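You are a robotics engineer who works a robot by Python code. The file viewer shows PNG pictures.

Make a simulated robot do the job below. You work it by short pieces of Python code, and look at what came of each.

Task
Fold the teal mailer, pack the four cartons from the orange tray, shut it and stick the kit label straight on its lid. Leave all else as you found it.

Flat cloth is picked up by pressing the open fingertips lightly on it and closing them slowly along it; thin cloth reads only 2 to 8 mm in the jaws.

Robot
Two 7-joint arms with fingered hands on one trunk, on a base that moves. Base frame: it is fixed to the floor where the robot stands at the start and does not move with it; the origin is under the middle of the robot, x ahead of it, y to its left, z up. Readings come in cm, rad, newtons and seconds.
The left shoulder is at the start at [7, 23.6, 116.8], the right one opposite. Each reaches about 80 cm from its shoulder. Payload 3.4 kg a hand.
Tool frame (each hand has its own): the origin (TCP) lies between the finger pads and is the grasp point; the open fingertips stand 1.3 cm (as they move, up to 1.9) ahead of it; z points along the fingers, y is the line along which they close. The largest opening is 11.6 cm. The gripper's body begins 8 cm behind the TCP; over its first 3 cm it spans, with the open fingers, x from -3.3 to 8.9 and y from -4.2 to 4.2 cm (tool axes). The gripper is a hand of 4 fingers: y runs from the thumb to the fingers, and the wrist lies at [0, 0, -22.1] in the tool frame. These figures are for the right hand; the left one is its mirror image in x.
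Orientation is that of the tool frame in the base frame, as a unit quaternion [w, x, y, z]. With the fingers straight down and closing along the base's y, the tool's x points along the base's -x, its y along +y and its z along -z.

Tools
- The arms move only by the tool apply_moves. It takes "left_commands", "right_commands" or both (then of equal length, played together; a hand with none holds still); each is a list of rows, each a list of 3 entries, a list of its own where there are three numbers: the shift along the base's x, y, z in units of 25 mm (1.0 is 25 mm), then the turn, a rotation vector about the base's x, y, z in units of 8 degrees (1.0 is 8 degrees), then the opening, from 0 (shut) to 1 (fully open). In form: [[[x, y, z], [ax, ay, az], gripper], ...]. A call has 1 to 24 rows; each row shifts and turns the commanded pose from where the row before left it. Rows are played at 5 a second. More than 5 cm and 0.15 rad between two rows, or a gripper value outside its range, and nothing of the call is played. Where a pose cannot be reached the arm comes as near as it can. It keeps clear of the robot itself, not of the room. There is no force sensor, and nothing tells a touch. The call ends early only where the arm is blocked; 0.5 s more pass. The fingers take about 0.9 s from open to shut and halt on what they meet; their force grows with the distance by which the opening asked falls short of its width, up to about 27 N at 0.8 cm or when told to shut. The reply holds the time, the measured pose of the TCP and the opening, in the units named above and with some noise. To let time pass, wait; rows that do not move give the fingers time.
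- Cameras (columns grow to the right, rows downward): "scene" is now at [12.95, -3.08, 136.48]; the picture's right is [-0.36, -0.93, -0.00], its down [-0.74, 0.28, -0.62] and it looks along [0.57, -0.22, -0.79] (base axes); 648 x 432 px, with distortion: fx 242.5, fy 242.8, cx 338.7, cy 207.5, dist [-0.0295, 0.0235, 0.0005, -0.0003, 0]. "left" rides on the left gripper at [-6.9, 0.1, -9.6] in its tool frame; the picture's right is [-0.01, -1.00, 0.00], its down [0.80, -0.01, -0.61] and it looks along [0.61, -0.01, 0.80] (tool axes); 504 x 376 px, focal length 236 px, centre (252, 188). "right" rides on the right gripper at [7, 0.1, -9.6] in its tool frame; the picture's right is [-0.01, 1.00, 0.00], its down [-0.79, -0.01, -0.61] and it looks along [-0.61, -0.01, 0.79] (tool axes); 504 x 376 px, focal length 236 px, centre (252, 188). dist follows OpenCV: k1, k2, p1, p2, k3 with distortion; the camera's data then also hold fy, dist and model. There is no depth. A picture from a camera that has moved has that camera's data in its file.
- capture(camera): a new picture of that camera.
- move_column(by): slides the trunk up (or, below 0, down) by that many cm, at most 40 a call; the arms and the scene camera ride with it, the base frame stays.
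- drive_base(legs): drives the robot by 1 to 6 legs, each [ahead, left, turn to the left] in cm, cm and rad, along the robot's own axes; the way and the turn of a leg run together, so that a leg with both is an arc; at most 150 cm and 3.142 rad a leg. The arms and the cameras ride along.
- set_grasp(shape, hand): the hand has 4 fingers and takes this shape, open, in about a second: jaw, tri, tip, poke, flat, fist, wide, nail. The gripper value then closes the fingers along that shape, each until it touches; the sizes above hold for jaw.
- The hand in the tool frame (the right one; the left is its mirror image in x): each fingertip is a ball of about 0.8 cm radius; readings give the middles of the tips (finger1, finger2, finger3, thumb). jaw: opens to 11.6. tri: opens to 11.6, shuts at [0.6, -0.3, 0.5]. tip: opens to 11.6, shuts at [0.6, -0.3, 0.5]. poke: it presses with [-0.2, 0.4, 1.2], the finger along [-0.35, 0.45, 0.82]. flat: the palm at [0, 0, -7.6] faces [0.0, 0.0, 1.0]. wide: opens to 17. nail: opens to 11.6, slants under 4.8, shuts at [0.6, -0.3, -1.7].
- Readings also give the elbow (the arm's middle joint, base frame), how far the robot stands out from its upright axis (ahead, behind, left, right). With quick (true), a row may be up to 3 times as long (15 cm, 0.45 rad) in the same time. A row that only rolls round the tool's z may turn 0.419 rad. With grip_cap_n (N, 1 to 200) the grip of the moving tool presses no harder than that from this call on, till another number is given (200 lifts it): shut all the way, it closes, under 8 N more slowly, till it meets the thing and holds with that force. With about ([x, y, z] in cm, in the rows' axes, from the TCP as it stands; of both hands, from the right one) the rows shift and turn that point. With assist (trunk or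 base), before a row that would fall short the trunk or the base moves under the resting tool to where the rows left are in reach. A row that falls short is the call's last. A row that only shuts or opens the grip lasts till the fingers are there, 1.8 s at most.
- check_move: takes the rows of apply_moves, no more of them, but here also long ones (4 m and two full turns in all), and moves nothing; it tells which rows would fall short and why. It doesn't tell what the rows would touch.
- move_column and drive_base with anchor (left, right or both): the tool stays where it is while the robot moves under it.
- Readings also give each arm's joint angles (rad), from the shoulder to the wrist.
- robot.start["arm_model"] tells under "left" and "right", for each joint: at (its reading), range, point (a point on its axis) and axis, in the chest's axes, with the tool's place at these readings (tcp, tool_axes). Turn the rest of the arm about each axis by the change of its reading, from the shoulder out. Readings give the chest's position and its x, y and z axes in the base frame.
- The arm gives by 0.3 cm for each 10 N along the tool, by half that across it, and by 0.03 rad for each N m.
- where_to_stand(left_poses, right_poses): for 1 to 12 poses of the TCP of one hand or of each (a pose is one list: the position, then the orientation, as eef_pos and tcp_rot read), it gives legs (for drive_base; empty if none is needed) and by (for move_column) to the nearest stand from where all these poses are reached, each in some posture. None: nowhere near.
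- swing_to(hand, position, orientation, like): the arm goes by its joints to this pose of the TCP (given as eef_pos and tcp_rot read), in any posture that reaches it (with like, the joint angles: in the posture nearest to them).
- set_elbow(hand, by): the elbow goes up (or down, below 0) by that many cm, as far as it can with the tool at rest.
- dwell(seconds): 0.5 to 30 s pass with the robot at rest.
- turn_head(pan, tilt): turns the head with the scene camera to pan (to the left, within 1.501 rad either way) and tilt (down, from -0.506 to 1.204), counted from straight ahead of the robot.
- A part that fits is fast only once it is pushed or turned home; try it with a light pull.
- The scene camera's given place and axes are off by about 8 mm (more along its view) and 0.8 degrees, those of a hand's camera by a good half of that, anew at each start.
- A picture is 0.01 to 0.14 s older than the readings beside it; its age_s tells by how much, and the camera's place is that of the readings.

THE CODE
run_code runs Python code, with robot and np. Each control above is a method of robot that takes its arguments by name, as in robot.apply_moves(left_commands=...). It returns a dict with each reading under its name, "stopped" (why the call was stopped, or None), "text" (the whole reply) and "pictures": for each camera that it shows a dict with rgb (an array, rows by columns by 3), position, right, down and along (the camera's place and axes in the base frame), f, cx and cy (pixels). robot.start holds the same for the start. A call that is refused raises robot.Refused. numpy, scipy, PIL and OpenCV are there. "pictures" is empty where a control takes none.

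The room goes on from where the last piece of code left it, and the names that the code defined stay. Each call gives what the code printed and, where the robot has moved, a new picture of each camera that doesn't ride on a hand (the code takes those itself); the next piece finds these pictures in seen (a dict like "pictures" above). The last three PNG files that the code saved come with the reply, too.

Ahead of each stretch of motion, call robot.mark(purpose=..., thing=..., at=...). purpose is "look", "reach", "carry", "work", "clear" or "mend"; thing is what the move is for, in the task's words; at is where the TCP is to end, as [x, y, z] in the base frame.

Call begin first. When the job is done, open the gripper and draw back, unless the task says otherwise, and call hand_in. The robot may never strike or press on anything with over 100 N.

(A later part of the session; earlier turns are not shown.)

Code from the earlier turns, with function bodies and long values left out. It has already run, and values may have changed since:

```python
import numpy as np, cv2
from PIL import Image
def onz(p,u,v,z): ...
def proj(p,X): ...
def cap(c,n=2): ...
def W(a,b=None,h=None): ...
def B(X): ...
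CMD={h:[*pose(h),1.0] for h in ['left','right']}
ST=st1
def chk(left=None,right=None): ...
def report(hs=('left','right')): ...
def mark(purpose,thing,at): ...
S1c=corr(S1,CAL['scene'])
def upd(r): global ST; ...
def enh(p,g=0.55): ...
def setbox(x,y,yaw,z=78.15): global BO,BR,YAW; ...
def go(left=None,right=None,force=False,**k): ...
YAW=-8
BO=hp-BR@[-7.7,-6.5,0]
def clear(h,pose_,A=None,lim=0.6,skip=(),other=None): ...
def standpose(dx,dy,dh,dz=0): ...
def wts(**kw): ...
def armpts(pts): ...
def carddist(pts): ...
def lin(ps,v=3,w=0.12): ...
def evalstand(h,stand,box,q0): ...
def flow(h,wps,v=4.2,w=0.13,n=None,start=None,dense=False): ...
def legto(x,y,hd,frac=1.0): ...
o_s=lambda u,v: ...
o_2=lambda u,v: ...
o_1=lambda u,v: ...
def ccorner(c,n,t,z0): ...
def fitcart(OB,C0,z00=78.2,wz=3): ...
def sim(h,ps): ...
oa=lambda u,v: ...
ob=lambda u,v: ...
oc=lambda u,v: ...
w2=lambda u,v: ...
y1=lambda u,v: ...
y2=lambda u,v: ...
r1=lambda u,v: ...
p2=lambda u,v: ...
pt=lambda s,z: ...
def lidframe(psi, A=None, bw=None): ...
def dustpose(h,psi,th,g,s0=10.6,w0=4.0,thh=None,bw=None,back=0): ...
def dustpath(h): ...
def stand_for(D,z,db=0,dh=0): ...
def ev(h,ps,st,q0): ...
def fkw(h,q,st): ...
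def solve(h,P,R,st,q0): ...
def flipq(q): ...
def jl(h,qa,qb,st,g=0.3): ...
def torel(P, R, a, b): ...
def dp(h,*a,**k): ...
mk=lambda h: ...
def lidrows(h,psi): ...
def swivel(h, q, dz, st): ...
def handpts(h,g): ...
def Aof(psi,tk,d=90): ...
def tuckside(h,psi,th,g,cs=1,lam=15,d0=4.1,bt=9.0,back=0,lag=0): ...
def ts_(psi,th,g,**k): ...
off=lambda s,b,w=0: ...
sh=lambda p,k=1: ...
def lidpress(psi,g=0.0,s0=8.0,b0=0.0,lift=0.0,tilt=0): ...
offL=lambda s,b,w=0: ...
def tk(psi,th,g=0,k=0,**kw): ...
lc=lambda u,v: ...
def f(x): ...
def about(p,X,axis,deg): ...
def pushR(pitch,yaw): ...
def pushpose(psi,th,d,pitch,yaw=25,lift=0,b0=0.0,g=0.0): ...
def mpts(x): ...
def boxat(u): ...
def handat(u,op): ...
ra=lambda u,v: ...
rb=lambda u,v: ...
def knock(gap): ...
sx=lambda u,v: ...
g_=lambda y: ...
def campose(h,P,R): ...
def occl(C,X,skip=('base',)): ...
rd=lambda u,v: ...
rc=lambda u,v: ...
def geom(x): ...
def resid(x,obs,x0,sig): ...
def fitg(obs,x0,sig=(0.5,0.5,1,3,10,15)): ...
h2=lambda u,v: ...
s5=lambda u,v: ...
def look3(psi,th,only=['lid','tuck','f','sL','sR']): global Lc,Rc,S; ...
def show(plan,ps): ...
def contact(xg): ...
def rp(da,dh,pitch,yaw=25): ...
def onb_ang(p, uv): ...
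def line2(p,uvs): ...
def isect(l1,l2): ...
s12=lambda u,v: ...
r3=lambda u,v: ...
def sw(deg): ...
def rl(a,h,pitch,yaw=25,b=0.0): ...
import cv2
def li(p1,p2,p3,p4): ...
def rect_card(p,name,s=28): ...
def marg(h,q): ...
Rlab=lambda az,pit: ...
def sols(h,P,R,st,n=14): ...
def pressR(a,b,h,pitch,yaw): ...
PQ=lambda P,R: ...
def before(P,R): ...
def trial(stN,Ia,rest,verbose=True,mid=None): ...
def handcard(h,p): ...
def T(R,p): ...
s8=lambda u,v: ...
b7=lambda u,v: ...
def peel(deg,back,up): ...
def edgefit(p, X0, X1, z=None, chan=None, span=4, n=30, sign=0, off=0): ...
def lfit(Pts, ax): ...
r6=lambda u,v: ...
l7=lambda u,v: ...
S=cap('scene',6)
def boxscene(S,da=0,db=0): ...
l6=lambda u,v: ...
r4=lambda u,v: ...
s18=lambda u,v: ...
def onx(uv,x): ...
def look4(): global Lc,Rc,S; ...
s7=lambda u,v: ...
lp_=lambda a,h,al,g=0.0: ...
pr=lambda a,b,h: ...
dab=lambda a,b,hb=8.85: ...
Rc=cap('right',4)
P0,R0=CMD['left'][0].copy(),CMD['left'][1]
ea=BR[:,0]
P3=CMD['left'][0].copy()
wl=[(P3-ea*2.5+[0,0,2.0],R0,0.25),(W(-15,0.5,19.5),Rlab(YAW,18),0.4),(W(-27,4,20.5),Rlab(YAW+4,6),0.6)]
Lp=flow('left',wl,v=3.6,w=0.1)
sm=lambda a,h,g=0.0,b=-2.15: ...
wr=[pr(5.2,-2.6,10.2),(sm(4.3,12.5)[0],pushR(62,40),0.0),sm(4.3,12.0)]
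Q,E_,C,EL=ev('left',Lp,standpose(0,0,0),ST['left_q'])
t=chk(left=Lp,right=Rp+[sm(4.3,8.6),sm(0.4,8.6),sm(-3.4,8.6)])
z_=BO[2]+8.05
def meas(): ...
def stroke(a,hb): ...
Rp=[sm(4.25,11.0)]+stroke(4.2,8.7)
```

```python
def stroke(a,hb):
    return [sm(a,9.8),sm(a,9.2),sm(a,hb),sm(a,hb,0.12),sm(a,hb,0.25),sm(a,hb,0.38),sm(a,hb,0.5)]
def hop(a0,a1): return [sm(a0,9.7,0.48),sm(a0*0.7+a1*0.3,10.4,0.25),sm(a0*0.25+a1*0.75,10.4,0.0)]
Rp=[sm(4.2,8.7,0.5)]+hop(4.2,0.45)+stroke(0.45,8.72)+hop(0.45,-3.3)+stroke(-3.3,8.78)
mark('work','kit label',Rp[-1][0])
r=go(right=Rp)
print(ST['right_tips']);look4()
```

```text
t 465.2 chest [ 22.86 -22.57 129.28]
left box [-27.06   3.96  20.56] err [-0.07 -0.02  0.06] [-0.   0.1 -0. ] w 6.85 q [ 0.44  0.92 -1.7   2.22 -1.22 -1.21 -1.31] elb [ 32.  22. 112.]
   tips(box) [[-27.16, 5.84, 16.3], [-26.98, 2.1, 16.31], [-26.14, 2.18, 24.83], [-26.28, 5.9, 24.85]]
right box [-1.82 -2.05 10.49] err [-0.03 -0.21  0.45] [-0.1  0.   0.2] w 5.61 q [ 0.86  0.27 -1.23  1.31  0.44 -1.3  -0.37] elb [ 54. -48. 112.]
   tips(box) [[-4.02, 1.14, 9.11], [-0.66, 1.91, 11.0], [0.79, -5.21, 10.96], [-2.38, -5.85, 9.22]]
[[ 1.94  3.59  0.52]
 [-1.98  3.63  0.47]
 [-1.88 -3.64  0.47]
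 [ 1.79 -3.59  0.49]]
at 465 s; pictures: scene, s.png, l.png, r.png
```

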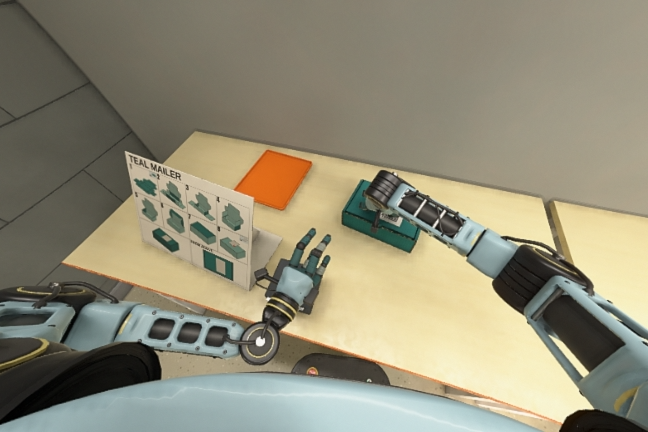

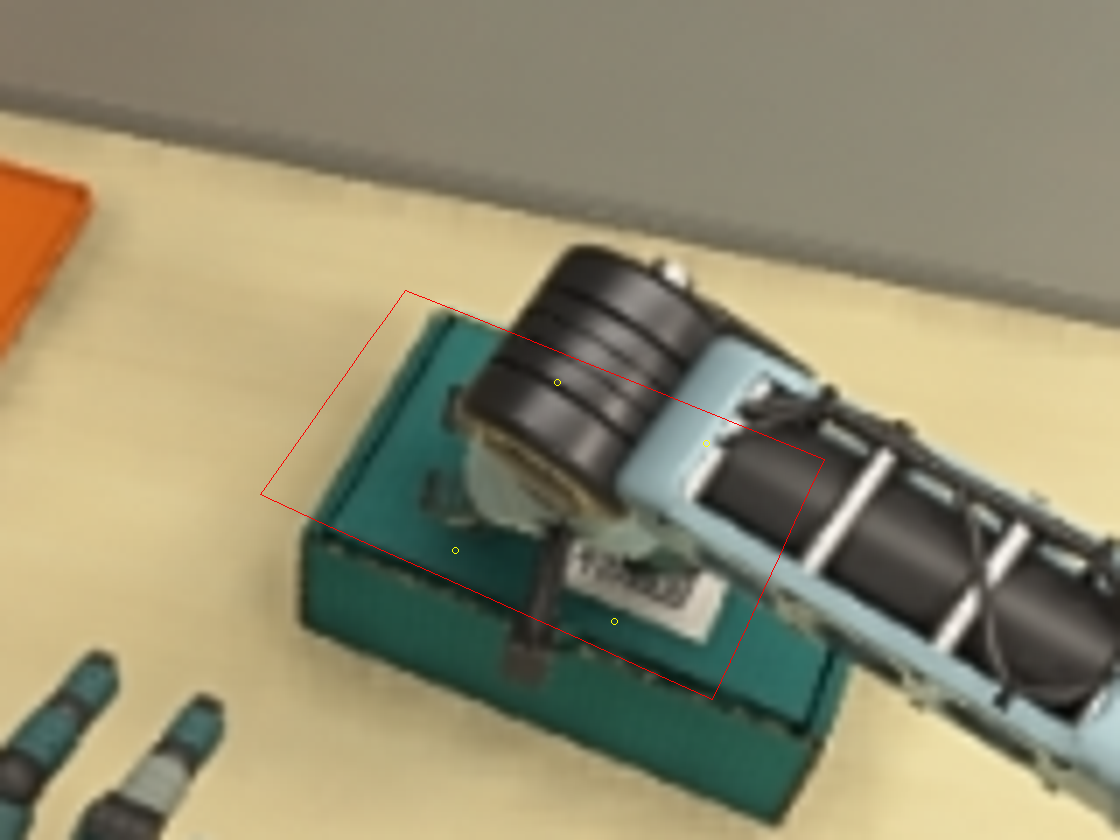

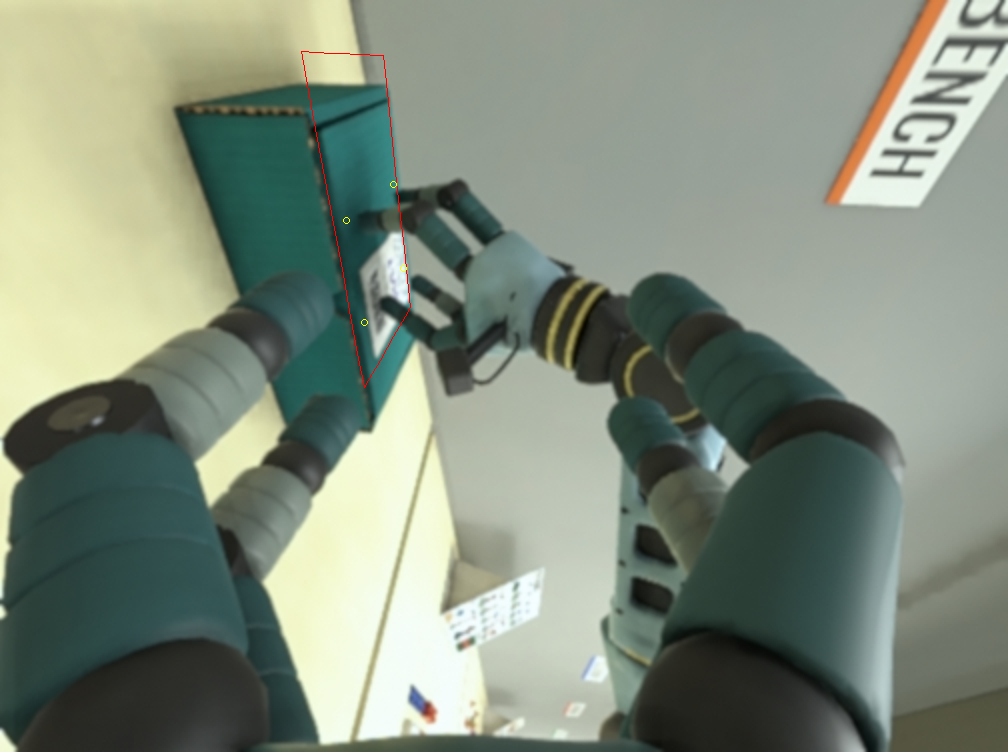

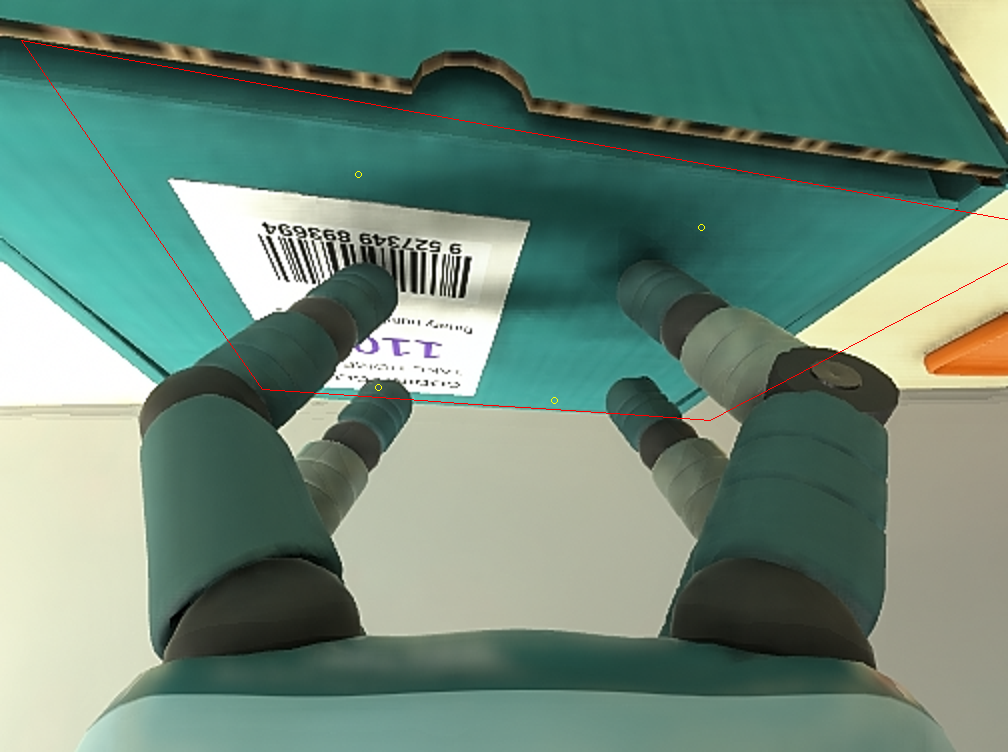

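```python
z_=BO[2]+8.15
for nm,uv in [('NR',(167,179)),('NL',(531,222)),('FL',(476,397))]: print(nm,B(onz(Rc,*h2(*uv),z_)).round(2))
print('front top',lfit(edgefit(Rc,onz(Rc,*h2(560,112),BO[2]+7.7),onz(Rc,*h2(960,172),BO[2]+7.7),span=2),1))
for nm,a,b,ax_ in [('frontbot',W(-7.8,-15,-0.2),W(-7.8,6,-0.2),1),('left',W(-7,7.9,8.1),W(7,7.9,8.1),0)]:
    print(nm,lfit(edgefit(S,a,b,span=4),ax_))
```

```text
NR [-4.53 -9.89  8.15]
NL [-4.81 -2.14  8.15]
FL [ 6.06 -1.81  8.15]
front top (np.float64(-7.31), np.float64(2.71), np.float64(0.008), 29)
frontbot (np.float64(-7.48), np.float64(2.63), np.float64(0.017), 24)
left (np.float64(8.69), np.float64(2.65), np.float64(0.019), 27)
at 465 s; pictures: none, as the robot has not moved
```

```python
Pcur=tuple(CMD['right'])
c=W([0.45,-3.53,0]);setbox(c[0],c[1],YAW+2.65);print(BO,YAW)
TG=W(np.array([(6.2,1.6,8.1),(6.05,-6.1,8.1),(-5.3,-6.0,8.2),(-5.15,1.7,8.2)]))
sm=lambda a,h,g=0.0,b=-2.15,yw=7:(W(a,b,h)-pushR(62,yw)@np.array([1.9,0,0.42]),pushR(62,yw),g)
def dab2(a,hb,g): return [sm(a,9.9,g),sm(a,9.2,g),sm(a,hb,g),sm(a,hb-0.03,g),sm(a,9.5,g)]
Rp=[(Pcur[0]+[0,0,1.0],Pcur[1],0.48)]+flow('right',[sm(-3.3,10.7,0.31)],start=(Pcur[0]+[0,0,1.6],Pcur[1],0.45),n=3)
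Rp+=dab2(-3.3,8.65,0.31)+[sm(-2.3,10.4,0.31),sm(-0.3,10.4,0.31)]+dab2(0.45,8.6,0.31)
Rq=[sm(0.45,10.3,0.15),sm(0.45,10.3,0.0)]+dab2(0.45,8.72,0.0)+[sm(-0.6,10.4,0),sm(-2.6,10.4,0)]+dab2(-3.3,8.78,0.0)[:4]
mark('work','kit label',Rp[-2][0])
r=go(right=Rp[:-1]);print(ST['right_tips']);look4()
```

```text
[ 82.95907442 -24.977013    78.15      ] -13.352090152077091
t 468.4 chest [ 22.87 -22.56 129.31]
left box [-27.17   8.74  20.56] err [-0.11 -0.02  0.06] [-0.   0.1 -0. ] w 6.85 q [ 0.44  0.92 -1.7   2.22 -1.22 -1.21 -1.31] elb [ 32.  22. 112.]
   tips(box) [[-27.19, 10.63, 16.3], [-27.18, 6.89, 16.32], [-26.34, 6.93, 24.84], [-26.3, 10.65, 24.85]]
right box [ 2.1  -2.11 10.51] err [ 0.15 -0.18  0.68] [ 0.2 -0.3  0. ] w 3.67 q [ 0.87  0.33 -1.18  1.25  0.47 -1.24 -0.43] elb [ 54. -49. 113.]
   tips(box) [[0.28, 0.19, 9.28], [3.61, 0.61, 11.0], [4.27, -4.54, 11.08], [1.08, -4.87, 9.23]]
[[ 1.93  2.51  0.37]
 [-1.84  2.52  0.45]
 [-1.9  -2.67  0.37]
 [ 1.8  -2.61  0.48]]
at 468 s; pictures: scene, s.png, l.png, r.png
```

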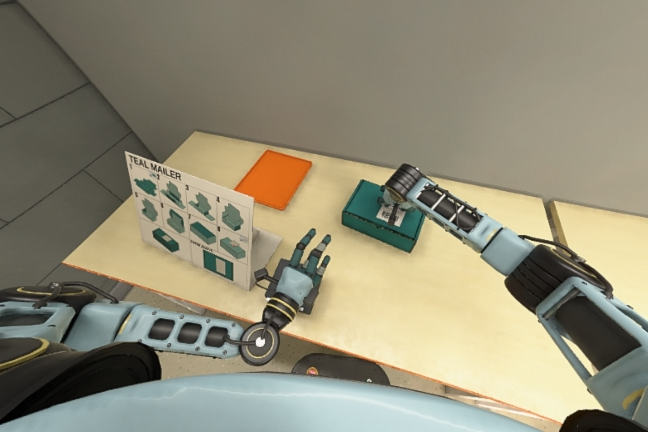

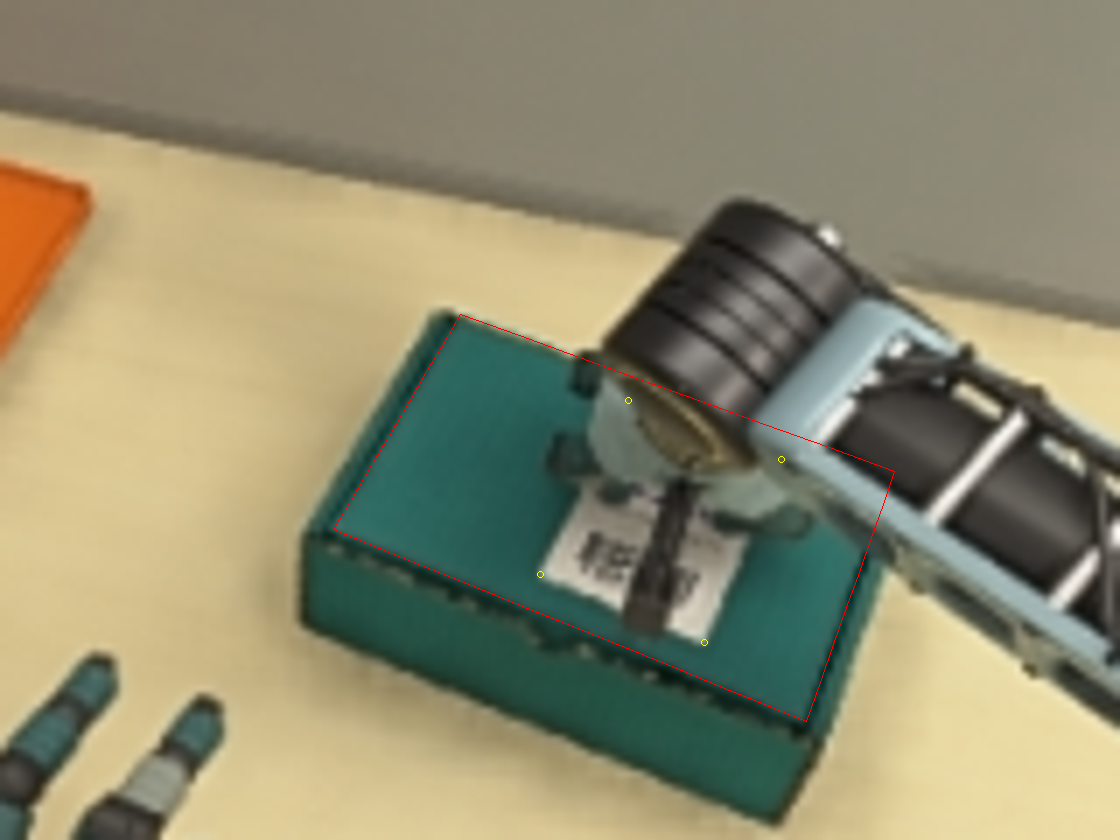

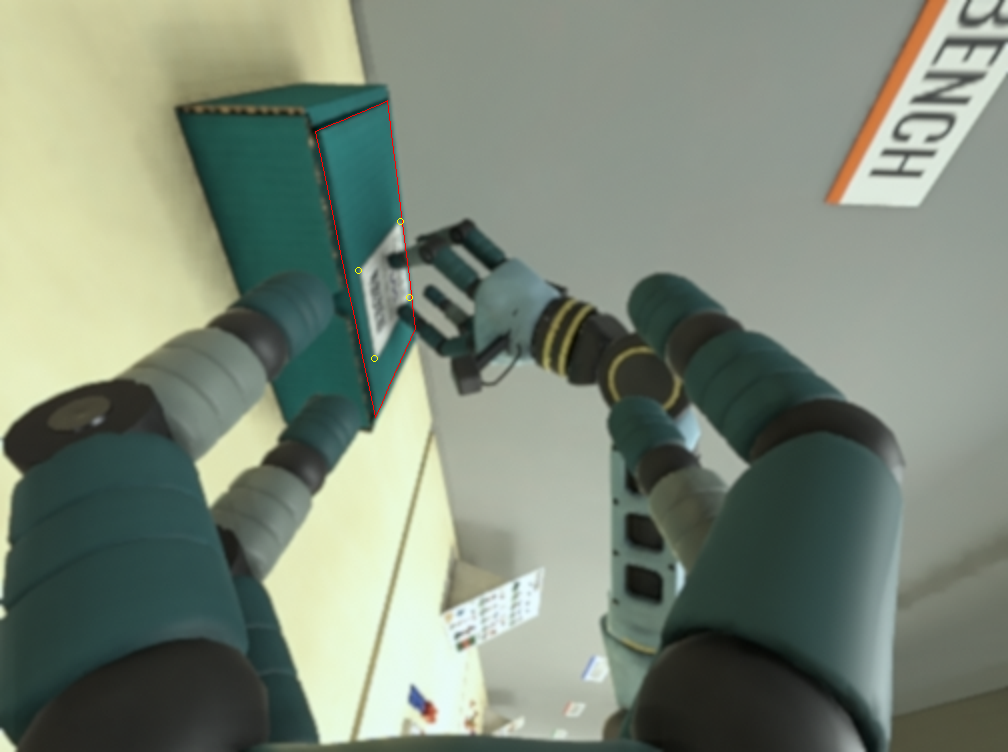

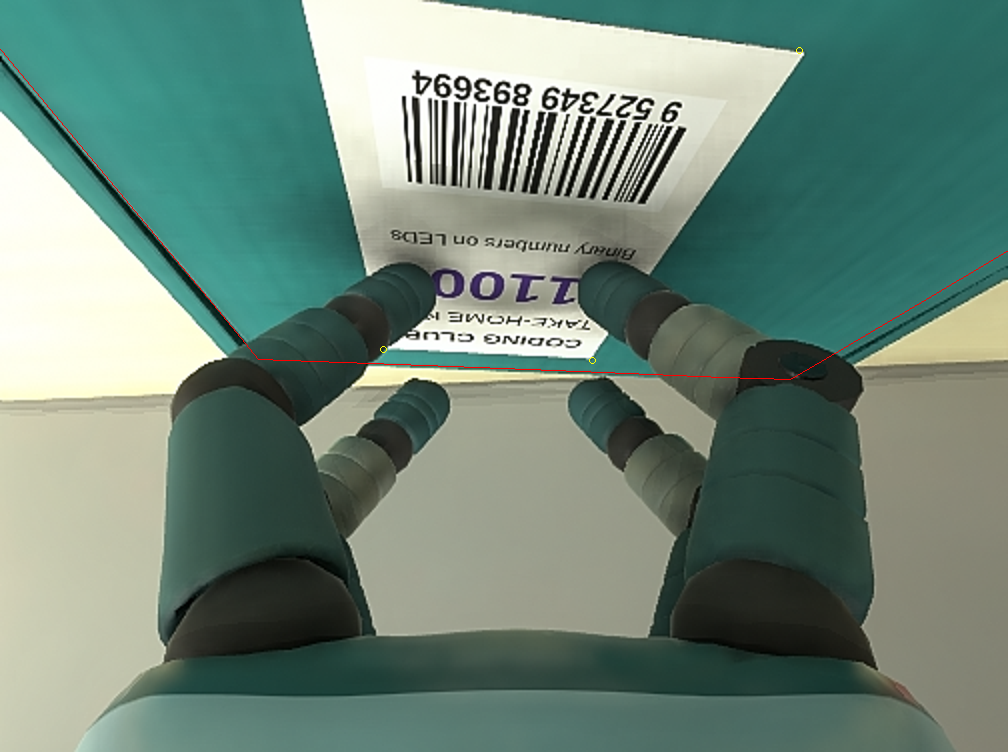

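```python
Rq=[sm(0.45,9.6,0.31),sm(0.45,10.3,0.2),sm(0.45,10.3,0.0)]+dab2(0.45,8.85,0.0)+[sm(-0.6,10.4,0),sm(-2.6,10.4,0)]+dab2(-3.3,8.92,0.0)
mark('work','kit label',Rq[-2][0])
r=go(right=Rq[:-1],rep=False);report(['right'])
Rend=(W(-8,-20,24),pushR(68,42),1.0)
Rp=flow('right',[sm(-3.4,11.5,0.0),(W(-4,-7,18),pushR(64,20),0.3),Rend],v=3.6,w=0.12)
Lp=flow('left',[(CMD['left'][0],CMD['left'][1],1.0)],n=4)
print([clear('right',p,Aof(90,90),lim=1.5,other=Lp[-1])[:1] for p in Rp])
mark('clear','teal mailer',Rend[0])
r=go(right=Rp,left=Lp)
look4()
```

```text
right box [-1.64 -2.04 10.51] err [ 0.17 -0.11  0.35] [-0.2 -0.1  0.1] w 0.0 q [ 0.84  0.39 -1.22  1.43  0.44 -1.32 -0.33] elb [ 54. -51. 112.]
   tips(box) [[-3.19, -1.8, 9.32], [0.06, -1.26, 11.07], [0.3, -2.27, 11.02], [-3.08, -2.68, 9.43]]
[[], [], [], [], [], [], [], [], []]
t 475.5 chest [ 23.   -22.58 129.  ]
left box [-27.04   8.77  20.48] err [ 0.03 -0.03 -0.02] [-0.1  0.1  0.1] w 11.62 q [ 0.44  0.92 -1.7   2.23 -1.21 -1.21 -1.32] elb [ 32.  22. 112.]
   tips(box) [[-27.28, 10.68, 13.87], [-27.25, 6.95, 13.67], [-25.75, 6.88, 27.02], [-25.9, 10.68, 26.96]]
right box [ -8.01 -20.04  23.82] err [-0.02 -0.04 -0.18] [0.  0.1 0.2] w 11.54 q [ 0.79  1.3  -0.96  2.2   1.16 -1.22 -1.09] elb [ 44. -70. 124.]
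   tips(box) [[-13.62, -16.11, 22.68], [-10.97, -13.9, 24.08], [-2.17, -23.66, 24.0], [-4.77, -25.96, 22.72]]
at 476 s; pictures: scene, s.png, l.png, r.png
```

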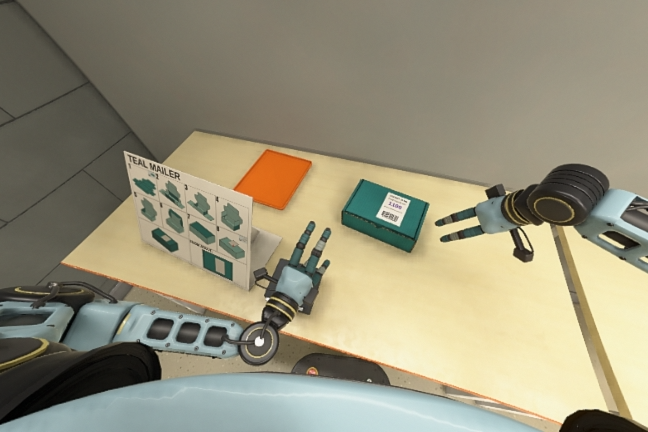

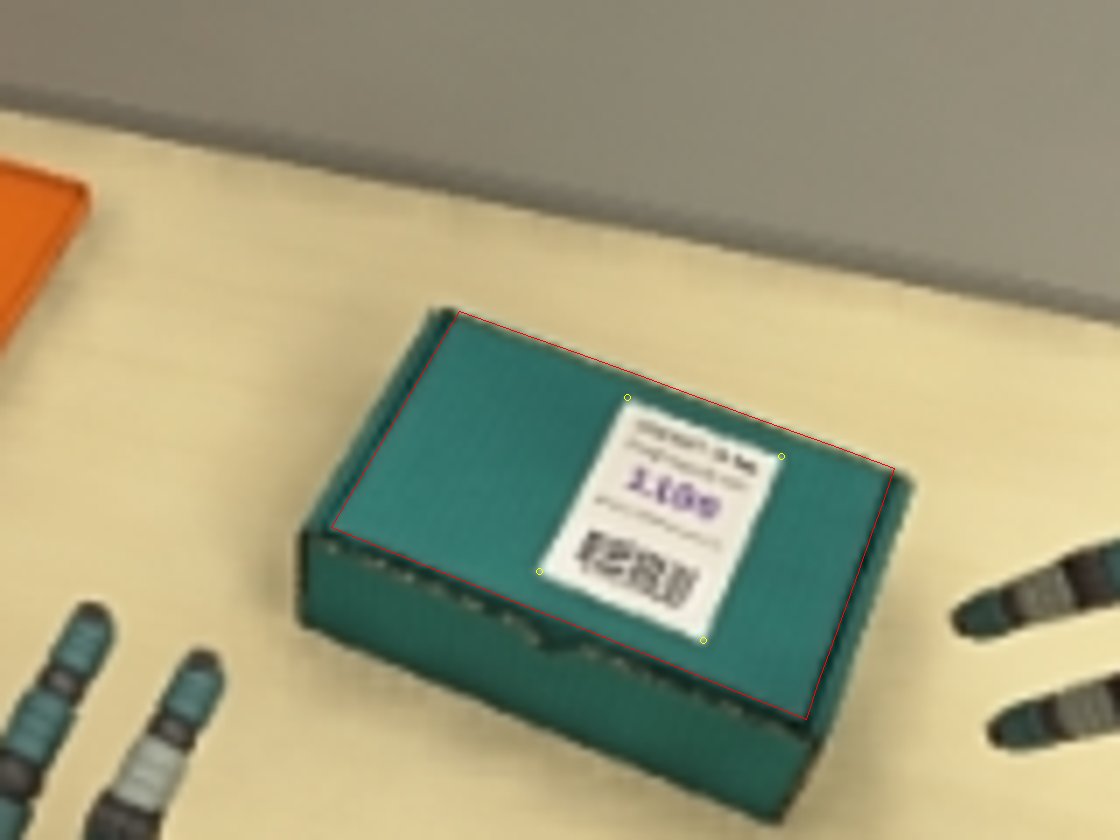

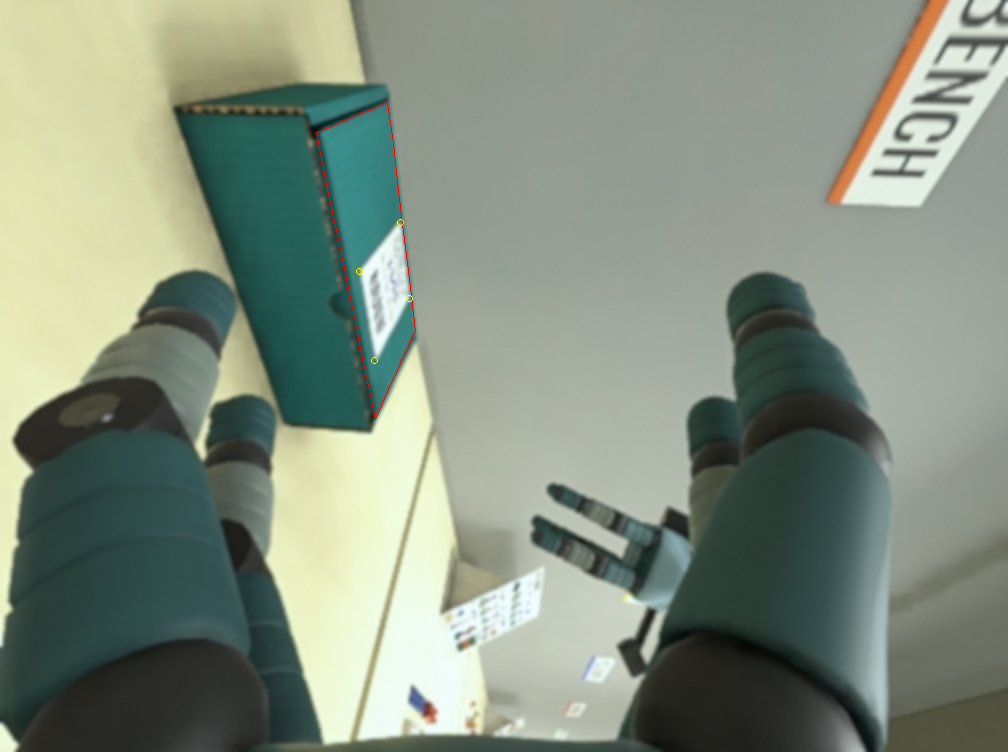

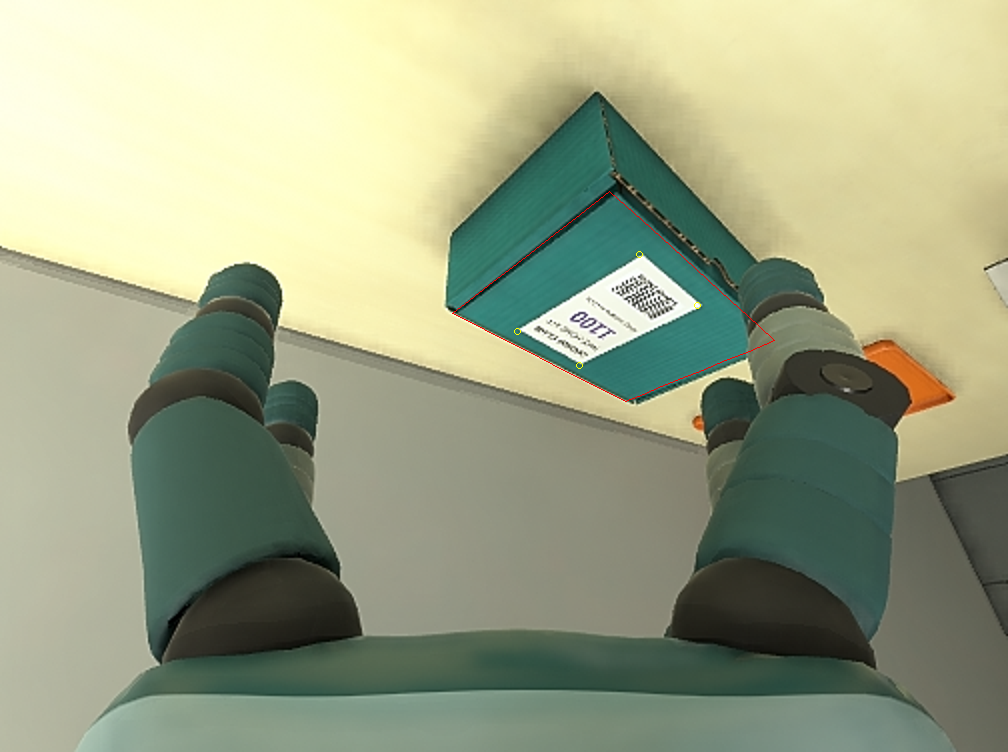

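```python
Ra0=Rc
r=robot.dwell(seconds=4);upd(r)
S=cap('scene',6);Rc=cap('right',4);Lc=cap('left',4)
print('S label left',lfit(edgefit(S,W(-4.5,1.65,8.1),W(5.5,1.65,8.1),span=2),0),'right',lfit(edgefit(S,W(-4.5,-6.05,8.1),W(5.5,-6.05,8.1),span=2),0),'near',lfit(edgefit(S,W(-5.2,-5.3,8.15),W(-5.2,1,8.15),span=2),1),'far',lfit(edgefit(S,W(6.1,-5.3,8.05),W(6.1,1,8.05),span=1.5),1))
boxscene(S)
a_=Image.fromarray(enh(Ra0,0.7)['rgb']).crop((215,35,395,210)).resize((720,700),Image.BICUBIC);b_=Image.fromarray(enh(Rc,0.7)['rgb']).crop((215,35,395,210)).resize((720,700),Image.BICUBIC)
im=Image.new('RGB',(1440,700));im.paste(a_,(0,0));im.paste(b_,(720,0));im.save('r.png')
def topv(p,z,s=8):
    gx,gy=np.meshgrid(np.arange(55,-45,-1/s),np.arange(112,38,-1/s));X=np.stack([gy,gx,np.full_like(gx,z)],-1)
    uv=proj(p,X.reshape(-1,3)).reshape(*gx.shape,2).astype(np.float32);return cv2.remap(p['rgb'],uv[...,0],uv[...,1],cv2.INTER_CUBIC)
Image.fromarray(np.hstack([topv(S1c,78.5),topv(S,78.5)])).save('s.png')
```

```text
S label left (np.float64(1.64), np.float64(-0.67), np.float64(0.015), 26) right (np.float64(-6.07), np.float64(-0.98), np.float64(0.019), 28) near (np.float64(-5.24), np.float64(-0.86), np.float64(0.029), 30) far (np.float64(6.07), np.float64(-1.04), np.float64(0.028), 30)
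{'back': (np.float64(7.9), np.float64(0.27), np.float64(0.023), 25), 'frontbot': (np.float64(-7.74), np.float64(-0.2), np.float64(0.029), 30), 'left': (np.float64(12.24), np.float64(-0.01), np.float64(0.018), 29), 'right': (np.float64(-12.13), np.float64(0.26), np.float64(0.015), 27)}
at 480 s; pictures: scene, r.png, s.png
```

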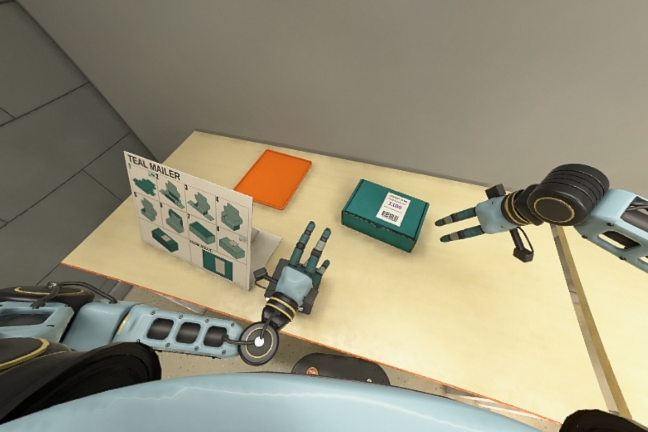

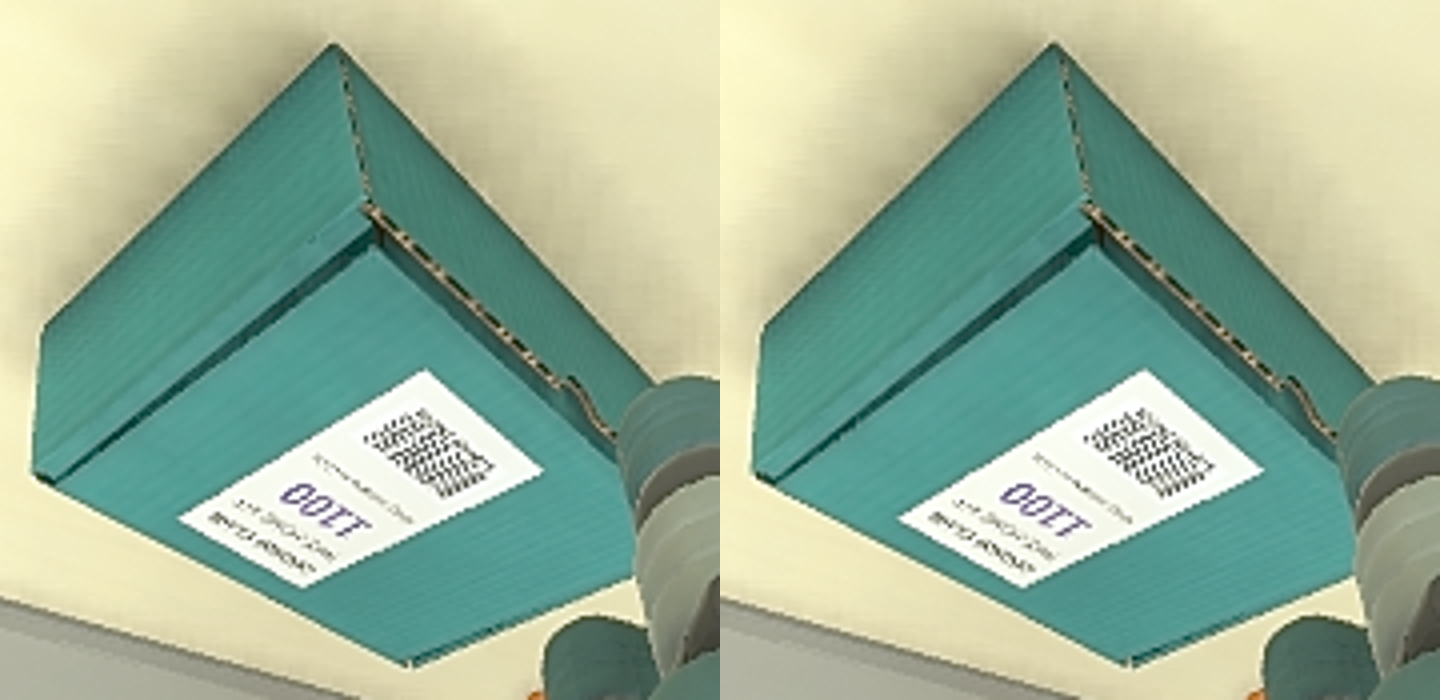

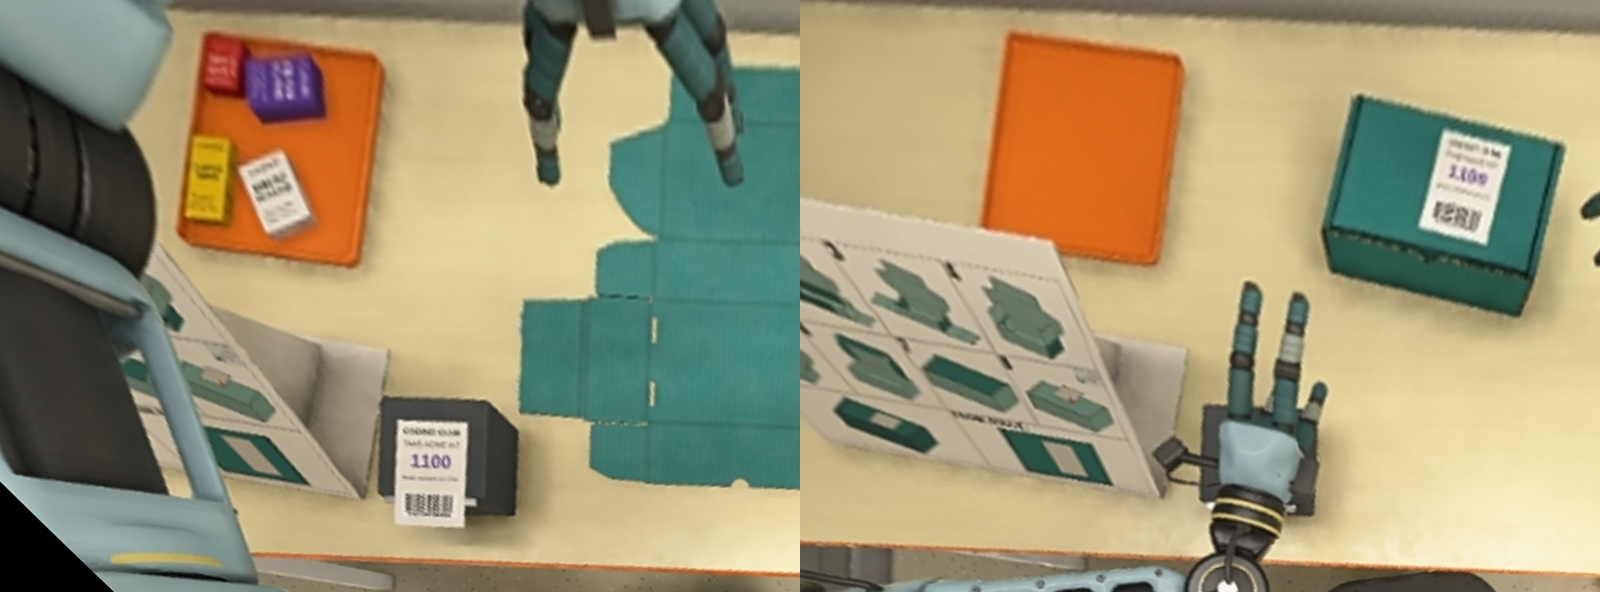

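Request:
hand_in()

```text
Handed in.
```

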